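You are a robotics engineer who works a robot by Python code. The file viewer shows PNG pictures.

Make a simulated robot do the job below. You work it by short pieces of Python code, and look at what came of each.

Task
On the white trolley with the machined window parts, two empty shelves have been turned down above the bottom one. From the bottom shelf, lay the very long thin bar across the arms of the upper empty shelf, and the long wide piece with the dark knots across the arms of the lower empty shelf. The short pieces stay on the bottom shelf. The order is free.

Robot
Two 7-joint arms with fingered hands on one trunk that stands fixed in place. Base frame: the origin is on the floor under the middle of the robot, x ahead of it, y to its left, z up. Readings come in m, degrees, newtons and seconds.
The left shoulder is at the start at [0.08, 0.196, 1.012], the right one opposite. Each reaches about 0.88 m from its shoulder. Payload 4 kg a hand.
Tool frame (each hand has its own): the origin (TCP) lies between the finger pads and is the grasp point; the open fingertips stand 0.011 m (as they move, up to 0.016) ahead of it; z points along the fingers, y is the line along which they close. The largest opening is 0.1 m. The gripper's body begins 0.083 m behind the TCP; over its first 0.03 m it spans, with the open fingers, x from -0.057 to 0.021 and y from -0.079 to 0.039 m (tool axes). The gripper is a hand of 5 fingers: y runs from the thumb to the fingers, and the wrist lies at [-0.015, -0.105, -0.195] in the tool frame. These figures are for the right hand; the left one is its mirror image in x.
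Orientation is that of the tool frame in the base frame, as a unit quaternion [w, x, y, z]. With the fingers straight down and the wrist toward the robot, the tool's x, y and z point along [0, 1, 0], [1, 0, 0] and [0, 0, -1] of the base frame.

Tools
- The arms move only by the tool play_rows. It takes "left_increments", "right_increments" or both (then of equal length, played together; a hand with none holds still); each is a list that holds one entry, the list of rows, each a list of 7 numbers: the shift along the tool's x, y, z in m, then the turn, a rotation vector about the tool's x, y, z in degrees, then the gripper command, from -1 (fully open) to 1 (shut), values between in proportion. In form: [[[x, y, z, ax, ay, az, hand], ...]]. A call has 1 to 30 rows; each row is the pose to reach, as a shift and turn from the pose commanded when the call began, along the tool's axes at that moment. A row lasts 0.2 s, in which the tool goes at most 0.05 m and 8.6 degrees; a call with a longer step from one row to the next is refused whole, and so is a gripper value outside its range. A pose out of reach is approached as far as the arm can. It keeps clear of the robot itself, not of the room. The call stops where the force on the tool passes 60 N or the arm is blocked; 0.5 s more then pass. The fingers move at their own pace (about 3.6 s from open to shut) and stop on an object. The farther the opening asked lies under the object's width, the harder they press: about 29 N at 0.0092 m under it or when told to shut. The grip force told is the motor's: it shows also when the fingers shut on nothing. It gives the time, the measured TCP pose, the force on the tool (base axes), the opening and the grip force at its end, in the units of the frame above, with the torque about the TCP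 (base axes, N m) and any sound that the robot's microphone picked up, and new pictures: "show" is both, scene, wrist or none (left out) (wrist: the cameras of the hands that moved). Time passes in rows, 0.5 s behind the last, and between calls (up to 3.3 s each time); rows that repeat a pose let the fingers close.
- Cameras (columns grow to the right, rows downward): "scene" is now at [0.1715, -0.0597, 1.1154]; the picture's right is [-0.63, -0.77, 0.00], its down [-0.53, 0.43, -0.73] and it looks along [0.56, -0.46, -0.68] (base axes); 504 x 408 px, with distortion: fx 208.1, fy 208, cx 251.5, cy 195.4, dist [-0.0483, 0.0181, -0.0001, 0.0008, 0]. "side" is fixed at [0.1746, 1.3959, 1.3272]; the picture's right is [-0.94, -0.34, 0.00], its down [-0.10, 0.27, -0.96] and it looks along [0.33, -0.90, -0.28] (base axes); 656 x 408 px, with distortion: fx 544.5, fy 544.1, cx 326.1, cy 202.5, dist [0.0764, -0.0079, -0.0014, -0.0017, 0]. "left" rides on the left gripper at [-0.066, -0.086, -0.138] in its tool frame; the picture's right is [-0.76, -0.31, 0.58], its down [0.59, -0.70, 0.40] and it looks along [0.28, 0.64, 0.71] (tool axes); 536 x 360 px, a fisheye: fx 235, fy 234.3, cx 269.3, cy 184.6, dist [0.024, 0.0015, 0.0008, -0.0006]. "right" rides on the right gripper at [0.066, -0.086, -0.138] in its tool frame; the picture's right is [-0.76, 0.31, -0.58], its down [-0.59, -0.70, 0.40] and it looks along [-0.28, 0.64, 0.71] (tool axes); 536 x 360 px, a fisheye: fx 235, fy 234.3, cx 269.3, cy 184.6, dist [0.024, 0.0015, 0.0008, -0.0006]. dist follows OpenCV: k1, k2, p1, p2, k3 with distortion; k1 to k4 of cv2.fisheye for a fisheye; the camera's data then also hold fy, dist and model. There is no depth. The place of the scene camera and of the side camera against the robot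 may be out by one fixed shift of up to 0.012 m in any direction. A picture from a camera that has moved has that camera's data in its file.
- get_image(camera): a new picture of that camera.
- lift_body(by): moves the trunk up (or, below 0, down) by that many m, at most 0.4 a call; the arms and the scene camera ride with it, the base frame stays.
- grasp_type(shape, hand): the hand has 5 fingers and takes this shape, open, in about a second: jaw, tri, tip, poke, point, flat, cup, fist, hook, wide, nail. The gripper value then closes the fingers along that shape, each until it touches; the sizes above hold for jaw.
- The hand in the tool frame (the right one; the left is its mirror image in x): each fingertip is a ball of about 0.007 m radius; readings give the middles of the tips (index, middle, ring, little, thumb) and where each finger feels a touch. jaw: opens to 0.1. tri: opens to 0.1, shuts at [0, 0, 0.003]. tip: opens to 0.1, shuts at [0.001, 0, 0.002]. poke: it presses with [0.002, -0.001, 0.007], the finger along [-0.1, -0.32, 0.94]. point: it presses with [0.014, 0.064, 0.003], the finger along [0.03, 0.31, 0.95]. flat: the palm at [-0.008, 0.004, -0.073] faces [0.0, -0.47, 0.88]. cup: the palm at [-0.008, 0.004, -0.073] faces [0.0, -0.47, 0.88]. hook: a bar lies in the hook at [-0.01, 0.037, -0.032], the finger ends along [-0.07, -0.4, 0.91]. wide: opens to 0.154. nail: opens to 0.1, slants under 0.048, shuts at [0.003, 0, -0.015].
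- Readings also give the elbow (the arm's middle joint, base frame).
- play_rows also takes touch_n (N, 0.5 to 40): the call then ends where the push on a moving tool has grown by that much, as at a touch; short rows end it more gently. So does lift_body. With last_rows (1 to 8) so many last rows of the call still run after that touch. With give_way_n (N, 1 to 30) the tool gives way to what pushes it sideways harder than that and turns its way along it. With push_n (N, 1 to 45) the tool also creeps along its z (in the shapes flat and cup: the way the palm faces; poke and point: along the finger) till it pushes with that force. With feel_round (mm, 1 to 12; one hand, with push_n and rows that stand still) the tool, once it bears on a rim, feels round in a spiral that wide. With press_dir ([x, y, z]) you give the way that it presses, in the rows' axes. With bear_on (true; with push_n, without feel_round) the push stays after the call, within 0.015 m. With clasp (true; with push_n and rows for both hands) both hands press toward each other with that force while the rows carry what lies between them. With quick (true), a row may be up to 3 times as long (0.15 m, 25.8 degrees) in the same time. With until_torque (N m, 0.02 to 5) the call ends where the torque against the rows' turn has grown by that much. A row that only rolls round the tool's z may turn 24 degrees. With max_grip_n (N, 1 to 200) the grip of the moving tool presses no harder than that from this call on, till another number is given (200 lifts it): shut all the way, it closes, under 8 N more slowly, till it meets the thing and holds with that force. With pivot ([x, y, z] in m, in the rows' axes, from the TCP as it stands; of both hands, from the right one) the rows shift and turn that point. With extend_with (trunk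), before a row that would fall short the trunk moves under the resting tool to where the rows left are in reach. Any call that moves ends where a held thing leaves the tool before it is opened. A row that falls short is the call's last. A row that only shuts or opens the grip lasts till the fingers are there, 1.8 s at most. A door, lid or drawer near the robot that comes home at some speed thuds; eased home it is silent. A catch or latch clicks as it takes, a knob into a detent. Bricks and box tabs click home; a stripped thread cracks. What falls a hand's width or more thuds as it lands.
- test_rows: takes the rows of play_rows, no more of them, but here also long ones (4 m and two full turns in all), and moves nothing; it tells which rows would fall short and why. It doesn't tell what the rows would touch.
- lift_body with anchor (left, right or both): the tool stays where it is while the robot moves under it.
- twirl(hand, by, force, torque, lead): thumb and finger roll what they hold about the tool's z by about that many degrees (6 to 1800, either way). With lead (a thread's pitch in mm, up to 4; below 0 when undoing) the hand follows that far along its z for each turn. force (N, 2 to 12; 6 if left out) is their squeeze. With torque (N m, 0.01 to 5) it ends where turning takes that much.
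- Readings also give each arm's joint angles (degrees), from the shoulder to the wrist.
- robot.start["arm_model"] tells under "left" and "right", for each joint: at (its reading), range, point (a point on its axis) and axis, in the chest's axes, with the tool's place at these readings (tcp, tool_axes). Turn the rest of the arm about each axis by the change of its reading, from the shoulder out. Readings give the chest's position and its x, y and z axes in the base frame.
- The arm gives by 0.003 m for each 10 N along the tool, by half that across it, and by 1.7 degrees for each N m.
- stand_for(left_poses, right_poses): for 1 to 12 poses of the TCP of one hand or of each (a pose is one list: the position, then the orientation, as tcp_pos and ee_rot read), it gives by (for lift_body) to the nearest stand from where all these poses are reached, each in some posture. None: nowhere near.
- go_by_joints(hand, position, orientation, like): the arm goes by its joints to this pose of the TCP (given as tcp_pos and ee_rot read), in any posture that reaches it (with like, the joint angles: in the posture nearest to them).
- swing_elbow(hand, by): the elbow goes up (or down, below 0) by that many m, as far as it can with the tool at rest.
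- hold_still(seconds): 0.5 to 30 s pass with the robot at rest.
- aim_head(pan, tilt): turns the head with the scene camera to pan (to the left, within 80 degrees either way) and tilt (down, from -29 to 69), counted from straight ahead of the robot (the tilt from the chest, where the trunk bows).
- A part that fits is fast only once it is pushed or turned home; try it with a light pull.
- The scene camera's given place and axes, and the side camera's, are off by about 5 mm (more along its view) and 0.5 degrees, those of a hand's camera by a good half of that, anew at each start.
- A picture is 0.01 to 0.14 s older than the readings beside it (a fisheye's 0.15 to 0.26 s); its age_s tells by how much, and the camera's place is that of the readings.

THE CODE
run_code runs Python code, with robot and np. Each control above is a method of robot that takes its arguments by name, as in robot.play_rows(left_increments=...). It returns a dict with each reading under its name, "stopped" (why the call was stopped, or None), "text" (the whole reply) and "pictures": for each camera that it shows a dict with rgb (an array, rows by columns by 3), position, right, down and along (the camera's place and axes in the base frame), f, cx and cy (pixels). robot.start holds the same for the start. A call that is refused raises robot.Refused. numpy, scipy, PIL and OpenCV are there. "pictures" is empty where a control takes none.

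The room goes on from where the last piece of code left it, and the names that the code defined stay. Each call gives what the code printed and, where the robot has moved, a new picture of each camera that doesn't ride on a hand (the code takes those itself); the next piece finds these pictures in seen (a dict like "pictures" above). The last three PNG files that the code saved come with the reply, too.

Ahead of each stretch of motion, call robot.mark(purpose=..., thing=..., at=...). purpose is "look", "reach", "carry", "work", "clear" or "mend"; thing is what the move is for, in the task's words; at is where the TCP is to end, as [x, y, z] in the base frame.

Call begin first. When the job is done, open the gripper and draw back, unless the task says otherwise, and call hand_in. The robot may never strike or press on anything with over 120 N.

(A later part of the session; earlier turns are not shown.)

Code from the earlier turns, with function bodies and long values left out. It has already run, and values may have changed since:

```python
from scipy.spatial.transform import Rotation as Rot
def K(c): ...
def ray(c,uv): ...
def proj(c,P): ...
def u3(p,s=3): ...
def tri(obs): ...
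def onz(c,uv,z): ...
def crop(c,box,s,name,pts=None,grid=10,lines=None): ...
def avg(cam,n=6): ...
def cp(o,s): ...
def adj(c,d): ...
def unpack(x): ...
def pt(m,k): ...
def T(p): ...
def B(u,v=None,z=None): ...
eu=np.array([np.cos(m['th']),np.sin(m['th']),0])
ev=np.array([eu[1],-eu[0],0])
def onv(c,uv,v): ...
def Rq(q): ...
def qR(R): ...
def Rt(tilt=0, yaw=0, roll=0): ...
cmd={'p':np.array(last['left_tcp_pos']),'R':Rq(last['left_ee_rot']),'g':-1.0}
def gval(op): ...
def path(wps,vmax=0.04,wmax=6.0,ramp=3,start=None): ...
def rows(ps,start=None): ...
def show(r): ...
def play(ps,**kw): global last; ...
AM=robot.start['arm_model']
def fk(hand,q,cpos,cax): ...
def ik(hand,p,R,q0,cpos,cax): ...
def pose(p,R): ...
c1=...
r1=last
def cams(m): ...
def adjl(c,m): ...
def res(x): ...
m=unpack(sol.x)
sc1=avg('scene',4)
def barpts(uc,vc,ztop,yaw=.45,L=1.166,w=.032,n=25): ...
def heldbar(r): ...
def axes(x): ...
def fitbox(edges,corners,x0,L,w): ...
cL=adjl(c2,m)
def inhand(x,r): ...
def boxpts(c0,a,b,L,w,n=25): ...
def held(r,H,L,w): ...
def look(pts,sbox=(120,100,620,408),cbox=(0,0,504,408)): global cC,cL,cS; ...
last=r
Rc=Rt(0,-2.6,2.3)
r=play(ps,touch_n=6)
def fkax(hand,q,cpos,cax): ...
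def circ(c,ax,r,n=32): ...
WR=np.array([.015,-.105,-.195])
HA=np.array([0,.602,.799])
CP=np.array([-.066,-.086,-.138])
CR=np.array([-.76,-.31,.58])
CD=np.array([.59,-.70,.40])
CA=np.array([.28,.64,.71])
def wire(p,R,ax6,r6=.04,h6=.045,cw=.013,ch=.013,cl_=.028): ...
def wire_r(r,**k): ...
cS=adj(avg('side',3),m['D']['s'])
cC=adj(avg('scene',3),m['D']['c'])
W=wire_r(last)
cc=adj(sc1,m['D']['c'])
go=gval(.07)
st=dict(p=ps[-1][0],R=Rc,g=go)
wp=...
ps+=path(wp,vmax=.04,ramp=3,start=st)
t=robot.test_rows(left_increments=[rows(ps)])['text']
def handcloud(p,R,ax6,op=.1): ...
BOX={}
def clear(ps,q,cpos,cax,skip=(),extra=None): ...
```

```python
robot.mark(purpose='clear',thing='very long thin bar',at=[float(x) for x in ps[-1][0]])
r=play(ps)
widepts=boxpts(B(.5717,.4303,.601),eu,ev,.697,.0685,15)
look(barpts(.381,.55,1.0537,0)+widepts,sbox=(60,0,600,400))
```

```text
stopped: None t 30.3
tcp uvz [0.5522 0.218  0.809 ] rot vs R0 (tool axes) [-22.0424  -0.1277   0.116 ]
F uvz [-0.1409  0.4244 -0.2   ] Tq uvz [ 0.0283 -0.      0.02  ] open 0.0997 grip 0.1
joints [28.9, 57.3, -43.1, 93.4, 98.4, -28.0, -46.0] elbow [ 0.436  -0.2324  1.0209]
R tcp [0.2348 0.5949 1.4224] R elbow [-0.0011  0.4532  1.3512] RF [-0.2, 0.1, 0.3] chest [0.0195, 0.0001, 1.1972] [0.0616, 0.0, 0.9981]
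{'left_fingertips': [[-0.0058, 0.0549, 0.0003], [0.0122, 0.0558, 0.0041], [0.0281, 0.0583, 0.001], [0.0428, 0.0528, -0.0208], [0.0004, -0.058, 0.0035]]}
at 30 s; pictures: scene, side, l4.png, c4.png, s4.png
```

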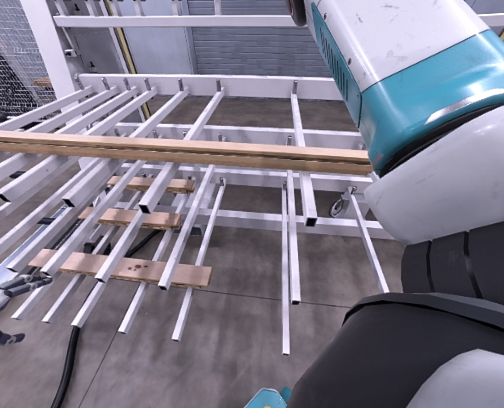

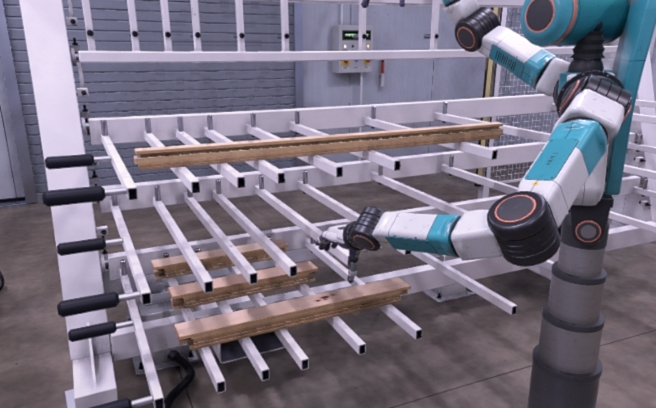

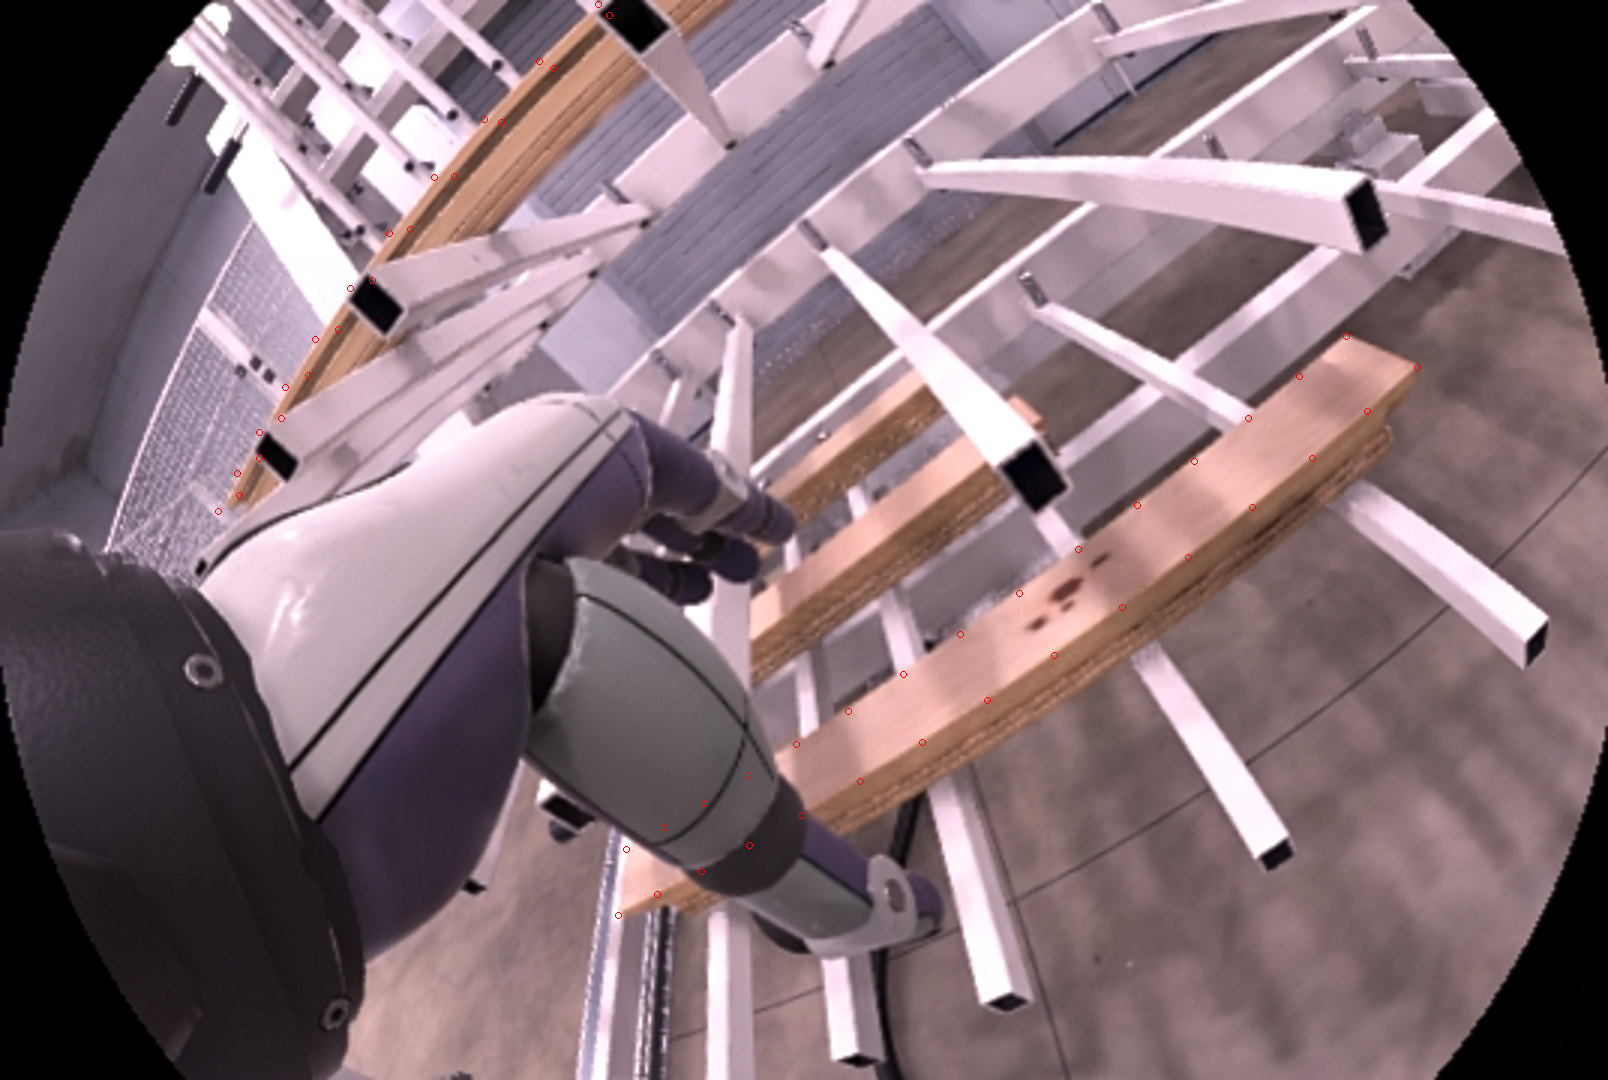

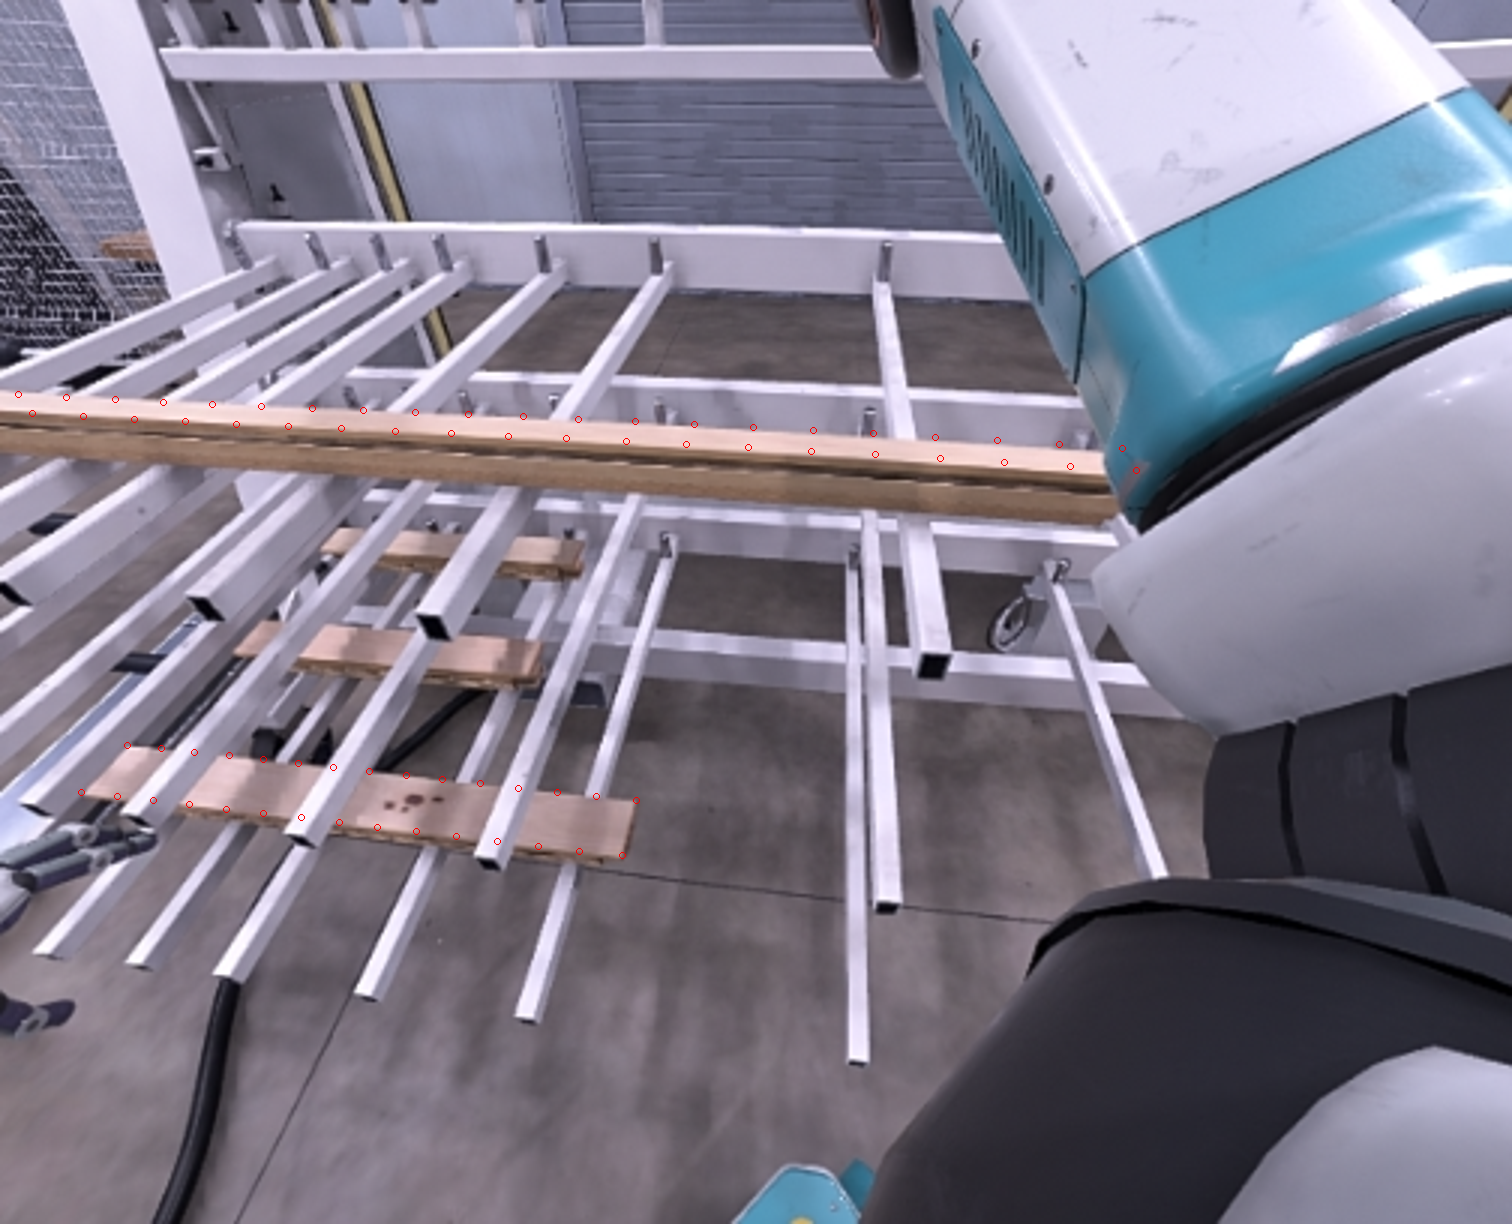

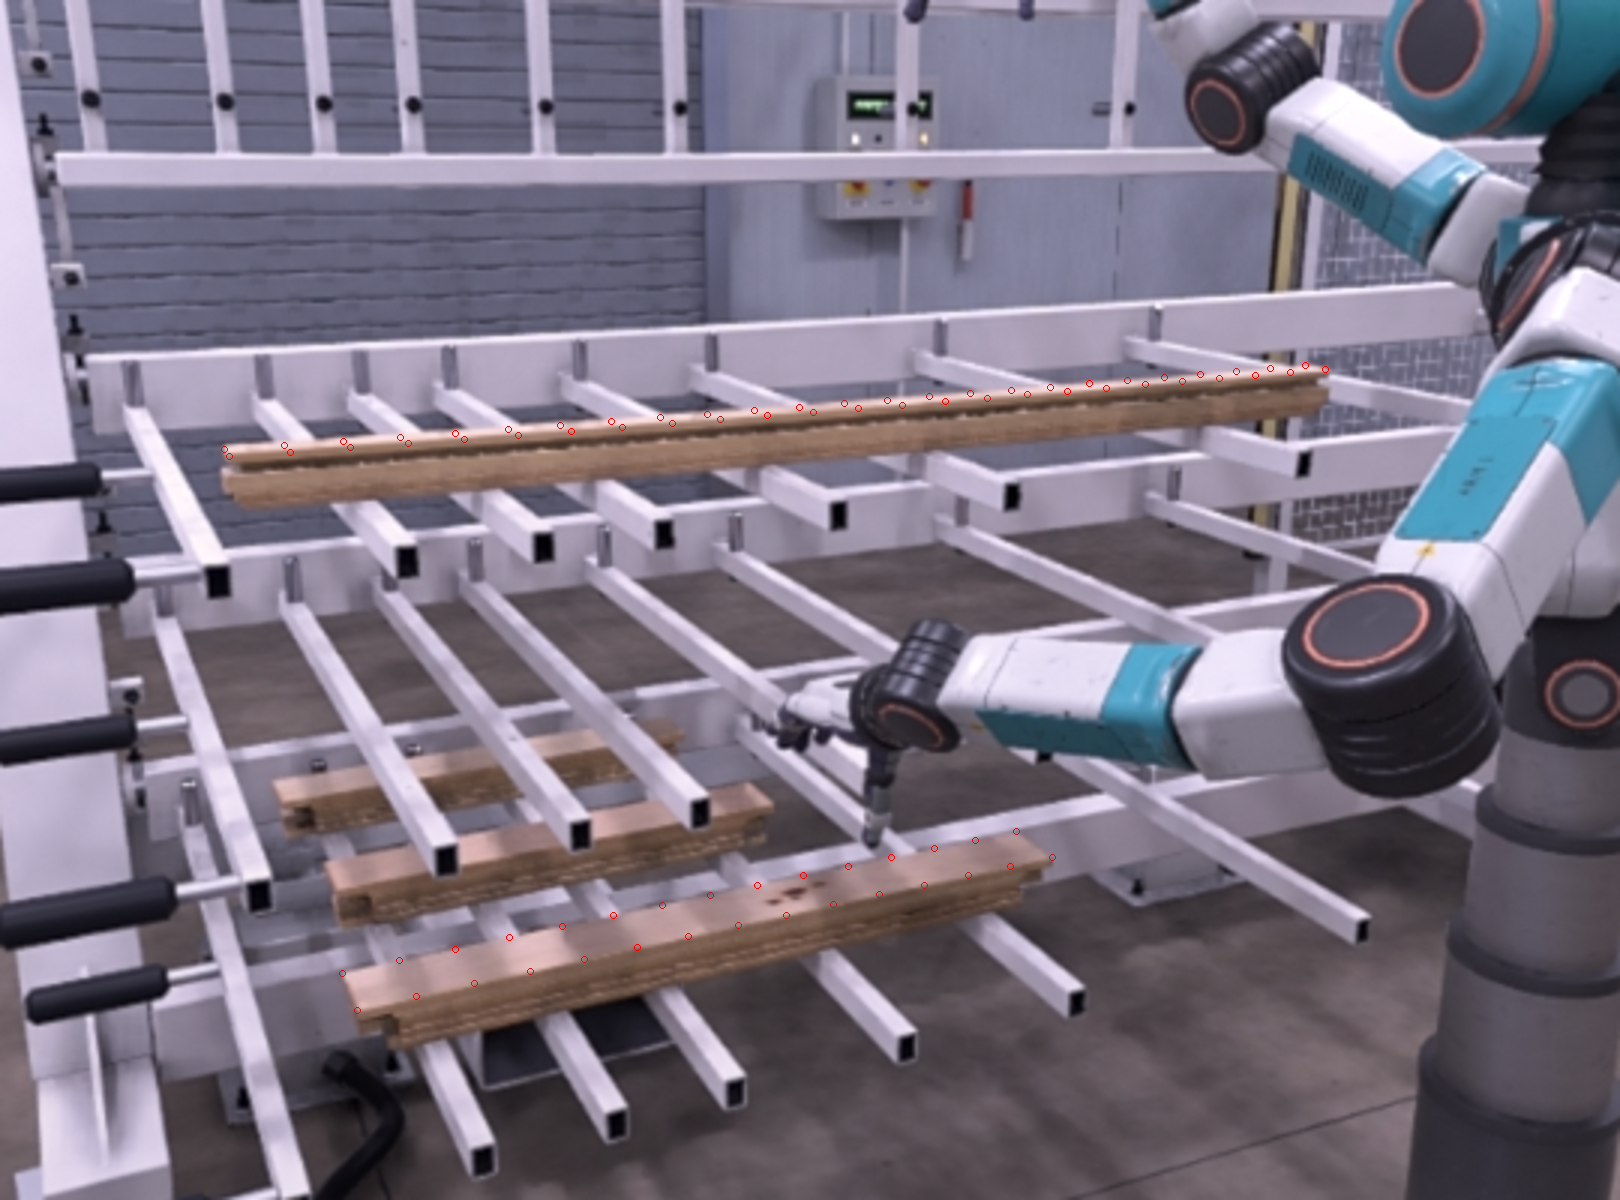

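```python
cpe=np.array([.0565,0,1.037]); s_=.187; cae=[[np.sqrt(1-s_**2),0,-s_],[0,1,0],[s_,0,np.sqrt(1-s_**2)]]
for qq in ([64,28,-66,62,78,-35,-26],[50,25,-45,62,90,-40,-45],[75,30,-90,62,60,-30,10]):
  for tilt in (6,10,14):
    print('tilt',tilt); clear([(B(.566,.4303,z),Rt(tilt),-1) for z in (.578,.595)],qq,cpe,cae)
c1a=adjl(c1,m)
ls=[proj(c1a,[B(u,.3962,z) for u in np.linspace(.27,.30,4)]) for z in (.601,.59,.58,.57,.56,.549)]
crop(c1a,(270,75,365,195),11,'p1.png',lines=ls,grid=0)
ls=[proj(cL,[B(u,.3962,z) for u in np.linspace(.55,.58,4)]) for z in (.601,.59,.58,.57,.56,.549)]
crop(cL,(280,190,400,290),11,'p2.png',lines=ls,grid=0)
cr3=avg('right',4); crop(cr3,(0,80,200,320),5,'p3.png',grid=0)
```

```text
tilt 6
[0.566  0.4303 0.578 ] [ 64.  24. -67.  54.  80. -37. -30.] 0.0 wrist:M4 1 cam:M5 12 fing:wide 16 thumb:wide 15
[0.566  0.4303 0.595 ] [ 65.  26. -67.  58.  78. -38. -27.] 0.0 wrist:M4 3 cam:M5 0 fing:wide 16 thumb:wide 15
tilt 10
[0.566  0.4303 0.578 ] [ 62.  25. -64.  56.  82. -33. -34.] 0.0 wrist:M4 6 cam:M5 19 fing:wide 16 thumb:wide 14
[0.566  0.4303 0.595 ] [ 63.  27. -65.  59.  80. -34. -30.] 0.0 wrist:M4 4 cam:M5 4 fing:wide 16 thumb:wide 14
tilt 14
[0.566  0.4303 0.578 ] [ 60.  26. -62.  57.  85. -30. -39.] 0.0 wrist:M4 17 cam:M5 30 fing:wide 15 thumb:wide 13
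[0.566  0.4303 0.595 ] [ 61.  28. -62.  61.  83. -31. -34.] 0.0 wrist:M4 11 cam:M5 17 fing:wide 15 thumb:wide 13
tilt 6
[0.566  0.4303 0.578 ] [ 59.  21. -54.  54.  71. -42. -32.] 0.0 wrist:M4 0 cam:M5 12 fing:wide 16 thumb:wide 15
[0.566  0.4303 0.595 ] [ 60.  23. -54.  58.  70. -44. -29.] 0.0 wrist:M4 2 cam:M5 0 fing:wide 16 thumb:wide 15
tilt 10
[0.566  0.4303 0.578 ] [ 57.  22. -52.  56.  73. -39. -36.] 0.0 wrist:M4 7 cam:M5 19 fing:wide 16 thumb:wide 14
[0.566  0.4303 0.595 ] [ 58.  24. -52.  59.  72. -40. -32.] 0.0 wrist:M4 4 cam:M5 4 fing:wide 16 thumb:wide 14
tilt 14
[0.566  0.4303 0.578 ] [ 55.  23. -50.  57.  77. -36. -40.] 0.0 wrist:M4 17 cam:M5 30 fing:wide 15 thumb:wide 13
[0.566  0.4303 0.595 ] [ 55.  25. -50.  61.  75. -37. -36.] 0.0 wrist:M4 11 cam:M5 17 fing:wide 15 thumb:wide 13
tilt 6
[0.566  0.4303 0.578 ] [ 68.  25. -76.  54.  87. -32. -29.] 0.0 wrist:M4 1 cam:M5 12 fing:wide 16 thumb:wide 15
[0.566  0.4303 0.595 ] [ 70.  27. -77.  58.  85. -34. -26.] 0.0 wrist:M4 3 cam:M5 0 fing:wide 16 thumb:wide 15
tilt 10
[0.566  0.4303 0.578 ] [ 66.  27. -73.  56.  88. -29. -33.] 0.1 wrist:M4 5 cam:M5 19 fing:wide 16 thumb:wide 14
[0.566  0.4303 0.595 ] [ 67.  28. -74.  59.  86. -30. -29.] 0.0 wrist:M4 3 cam:M5 4 fing:wide 16 thumb:wide 14
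tilt 14
[0.566  0.4303 0.578 ] [ 63.  27. -69.  57.  91. -27. -38.] 0.1 wrist:M4 17 cam:M5 30 fing:wide 15 thumb:wide 13
[0.566  0.4303 0.595 ] [ 64.  29. -70.  61.  88. -28. -34.] 0.0 wrist:M4 11 cam:M5 17 fing:wide 15 thumb:wide 13
at 30 s; pictures: p1.png, p2.png, p3.png
```

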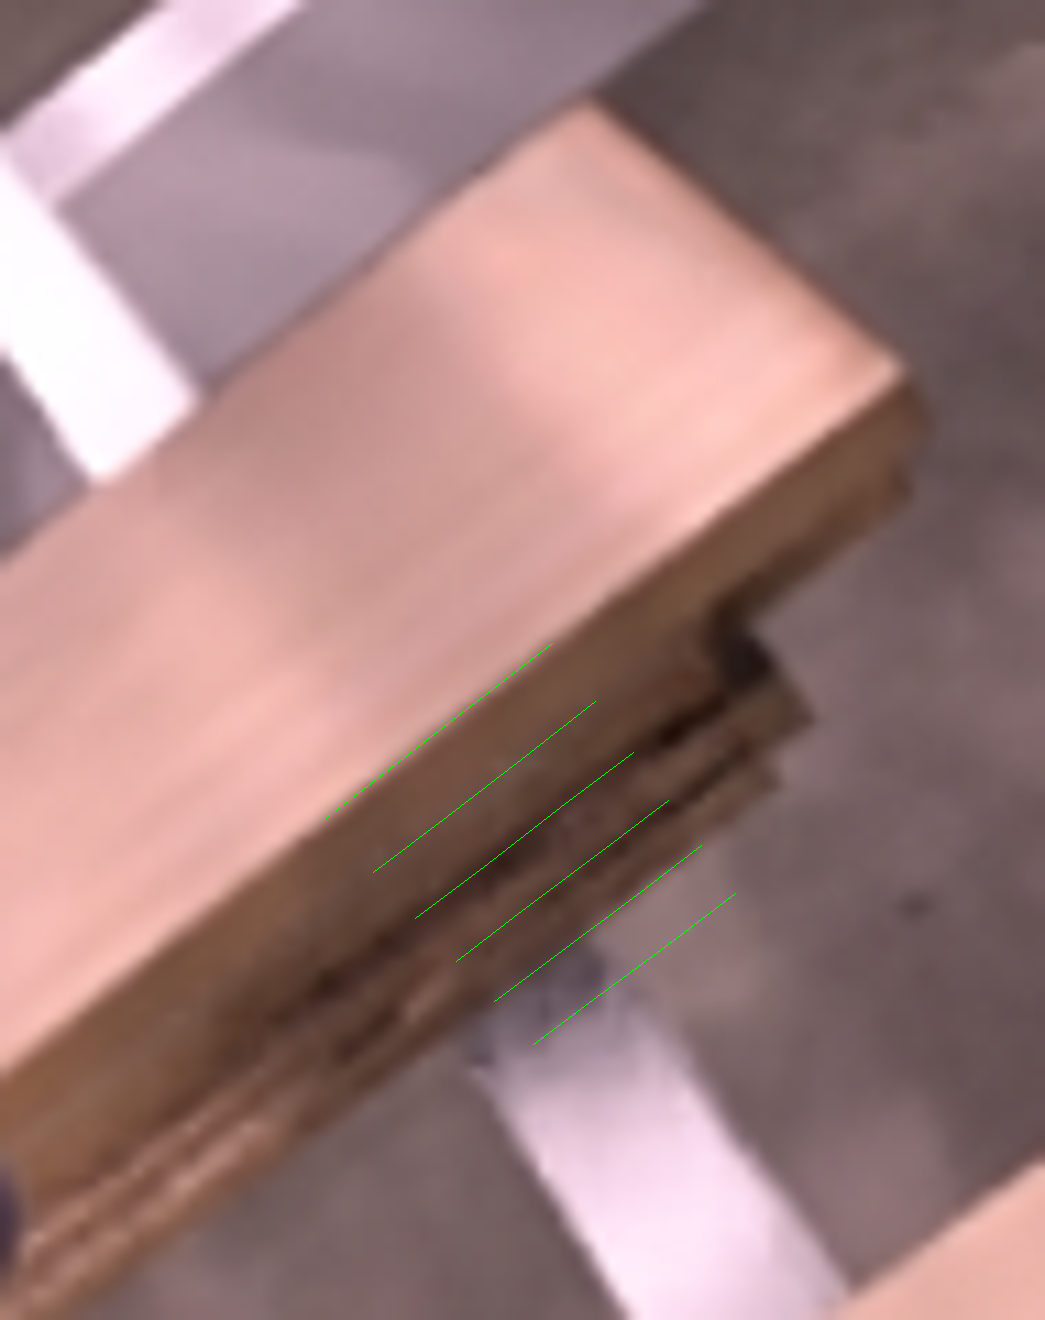

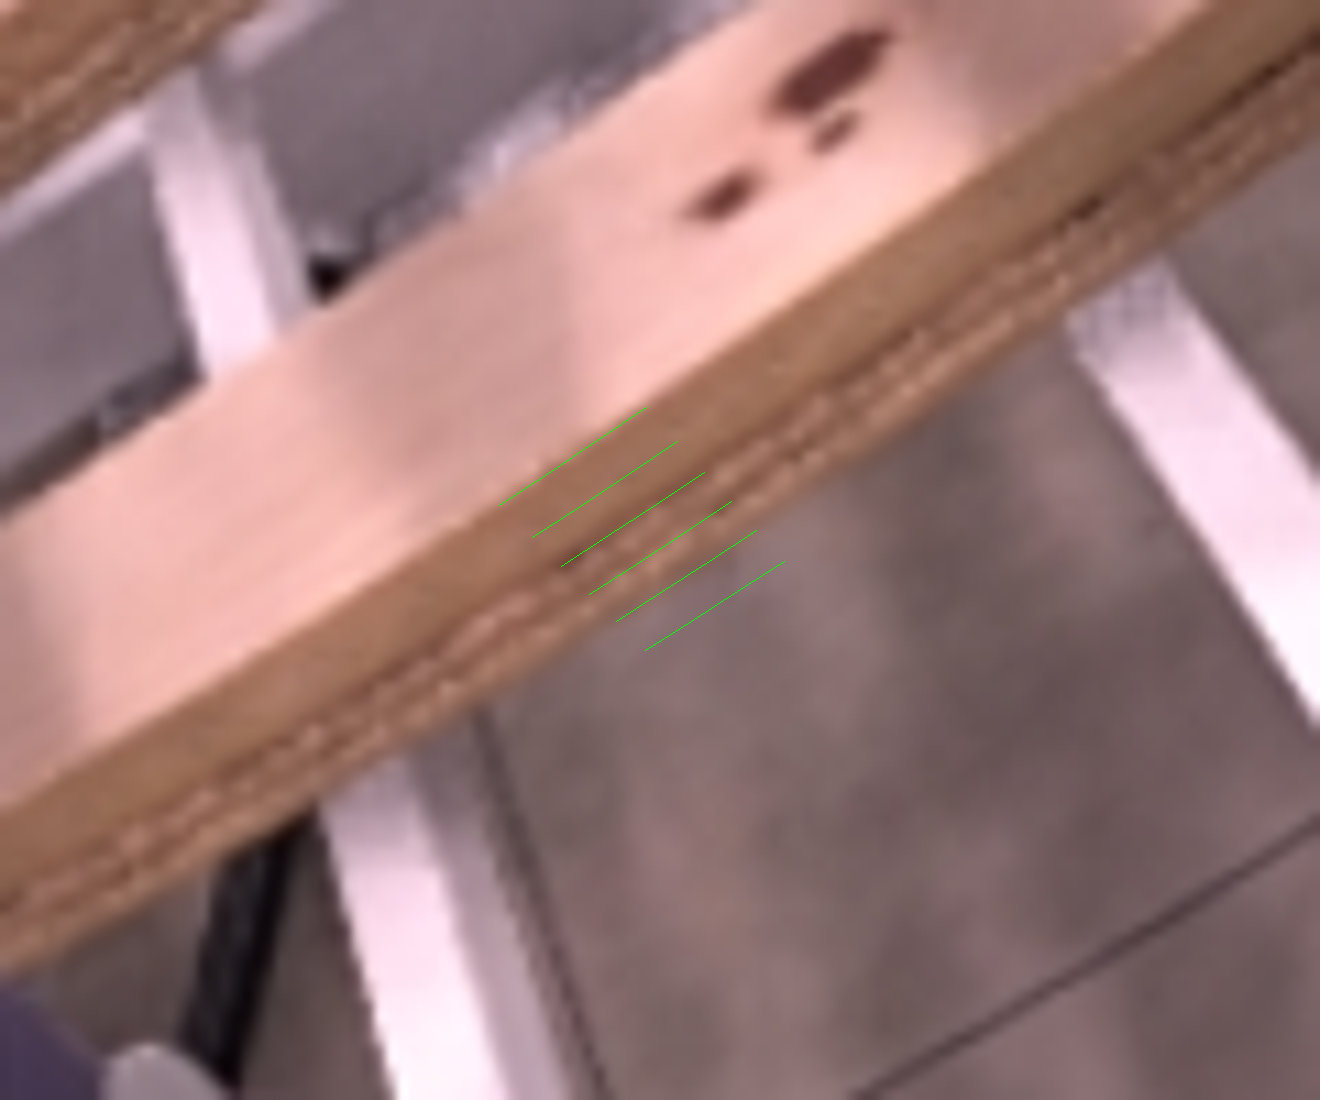

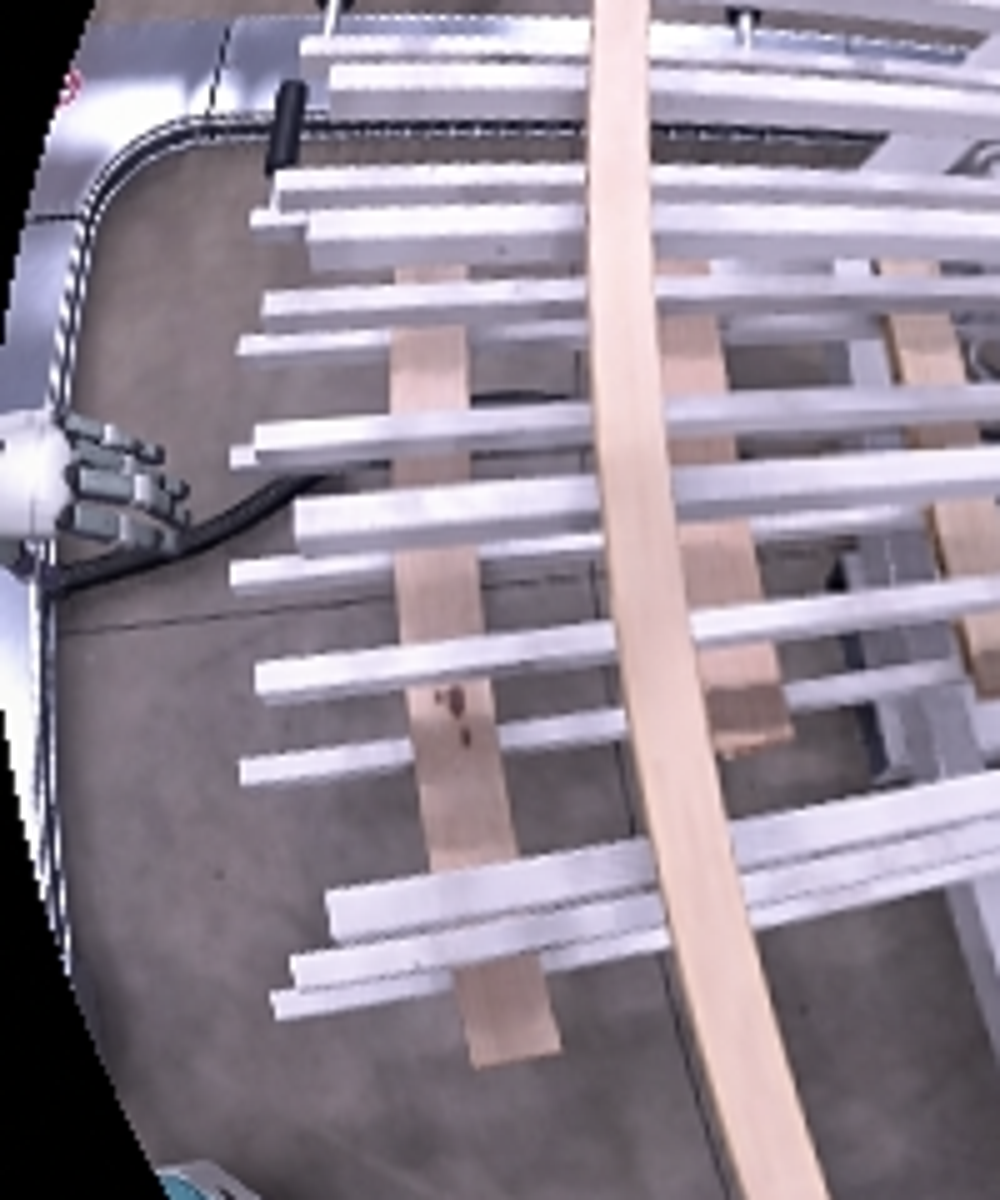

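```python
pw=B(.569,.4305,.576); Rw=Rt(13)
robot.mark(purpose='reach',thing='long wide piece with the dark knots',at=[float(x) for x in pw])
r=robot.lift_body(by=-0.16); last=r; show(r); print(r['trunk travel left (down, up)'])
cmd['p']=cmd['p']+np.array([0,0,-.16]); print(T(cmd['p']))
wp=[(B(.564,.33,.625),Rt(23),-1),(B(.568,.42,.607),Rt(22),-1),(B(.569,.4305,.589),Rt(17),-1),(pw,Rw,-1)]
ps=path(wp,vmax=.022,wmax=2.5,ramp=3); print(len(ps))
t=robot.test_rows(left_increments=[rows(ps)]);print(t['text'])
print(T(t['left fingertips at the last pose, as now bent (base frame)'])); print(T(Rw.apply(last['left_fingertips'])+pw))
clear(ps,last['left_joint angles'],last['chest position'],last['chest axes'])
look(barpts(.381,.55,1.0537,0)+widepts+[pt(m,k) for k in ('M4','M5','M6','B4','B5','B6')],sbox=(60,0,600,400))
```

```text
stopped: None t 32.8
tcp uvz [0.5535 0.2213 0.6511] rot vs R0 (tool axes) [-21.867   -0.19     0.0535]
F uvz [ 0.4943 -0.637   0.3   ] Tq uvz [-0.     -0.0283 -0.03  ] open 0.0997 grip 0.1
joints [20.1, 53.4, -23.2, 101.0, 87.0, -35.7, -41.1] elbow [ 0.4266 -0.2306  0.824 ]
R tcp [0.2342 0.5943 1.2634] R elbow [-0.0188  0.4885  1.1923] RF [-0.2, 0.2, 0.2] chest [0.055, 0.0002, 1.0351] [0.1824, 0.0, 0.9832]
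{'left_fingertips': [[-0.0058, 0.0549, 0.0003], [0.0122, 0.0558, 0.0041], [0.0281, 0.0583, 0.001], [0.0428, 0.0528, -0.0208], [0.0004, -0.058, 0.0035]]}
[-0.233, 0.514]
[0.555 0.222 0.65 ]
16
every row is in reach
left fingertips at the last pose, as now bent (base frame): [[0.738, 0.054, 0.588], [0.752, 0.065, 0.584], [0.765, 0.075, 0.587], [0.768, 0.093, 0.608], [0.665, 0.135, 0.559]]
[[0.5606 0.483  0.588 ]
 [0.5783 0.4851 0.584 ]
 [0.5945 0.4872 0.587 ]
 [0.6094 0.4766 0.608 ]
 [0.5661 0.3741 0.559 ]]
[[0.5632 0.4841 0.5881]
 [0.5812 0.4858 0.5846]
 [0.5971 0.4875 0.5881]
 [0.6118 0.4773 0.6081]
 [0.5694 0.3748 0.5595]]
[0.5555 0.2272 0.6487] [ 21.  52. -24. 100.  86. -36. -41.] 0.0 wrist:M4 161 cam:M5 209 fing:M4 64 thumb:B5 109
[0.5566 0.2378 0.6461] [ 23.  51. -25.  98.  85. -36. -41.] 0.0 wrist:M4 151 cam:M5 199 fing:M4 57 thumb:B5 102
[0.5581 0.2535 0.6423] [ 25.  48. -26.  96.  84. -37. -41.] 0.0 wrist:M4 136 cam:M5 183 fing:M4 48 thumb:B5 93
[0.5599 0.2746 0.6374] [ 28.  45. -28.  93.  82. -37. -41.] 0.0 wrist:M4 116 cam:M5 162 fing:M4 39 thumb:B4 84
[0.5616 0.2957 0.6325] [ 31.  42. -30.  90.  81. -38. -41.] 0.0 wrist:M4 96 cam:M5 142 fing:M4 28 thumb:B4 78
[0.5631 0.3168 0.6278] [ 34.  39. -31.  87.  79. -38. -42.] 0.0 wrist:M4 76 cam:M5 122 fing:M4 27 thumb:B4 73
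[0.5645 0.3384 0.6234] [ 37.  36. -32.  83.  78. -38. -42.] 0.0 wrist:M4 58 cam:M5 101 fing:M4 25 thumb:B4 70
[0.5656 0.3633 0.6195] [ 40.  32. -34.  78.  77. -38. -43.] 0.0 wrist:M4 40 cam:M5 77 fing:M4 22 thumb:B4 67
[0.5666 0.3884 0.6158] [ 43.  29. -35.  73.  76. -38. -44.] 0.0 wrist:M4 32 cam:M5 55 fing:M4 21 thumb:wide 52
[0.5674 0.4092 0.6115] [ 45.  26. -36.  68.  76. -38. -45.] 0.0 wrist:M4 26 cam:M5 40 fing:wide 23 thumb:wide 31
[0.5681 0.4211 0.6061] [ 47.  24. -36.  65.  76. -38. -46.] 0.0 wrist:M4 18 cam:M5 36 fing:wide 19 thumb:wide 19
[0.5687 0.428  0.5973] [ 49.  22. -38.  61.  74. -39. -45.] 0.0 wrist:M4 15 cam:M5 32 fing:wide 15 thumb:wide 14
[0.569  0.4305 0.588 ] [ 51.  21. -39.  59.  73. -40. -44.] 0.0 wrist:M4 13 cam:M5 31 fing:wide 15 thumb:wide 12
[0.569  0.4305 0.5819] [ 52.  20. -40.  57.  71. -40. -43.] 0.0 wrist:M4 14 cam:M5 30 fing:wide 15 thumb:wide 13
[0.569  0.4305 0.5779] [ 52.  20. -40.  56.  71. -41. -43.] 0.0 wrist:M4 15 cam:M5 30 fing:wide 16 thumb:wide 13
[0.569  0.4305 0.576 ] [ 52.  20. -41.  55.  70. -41. -42.] 0.0 wrist:M4 15 cam:M5 30 fing:wide 16 thumb:wide 13
at 33 s; pictures: scene, side, l5.png, c5.png, s5.png
```

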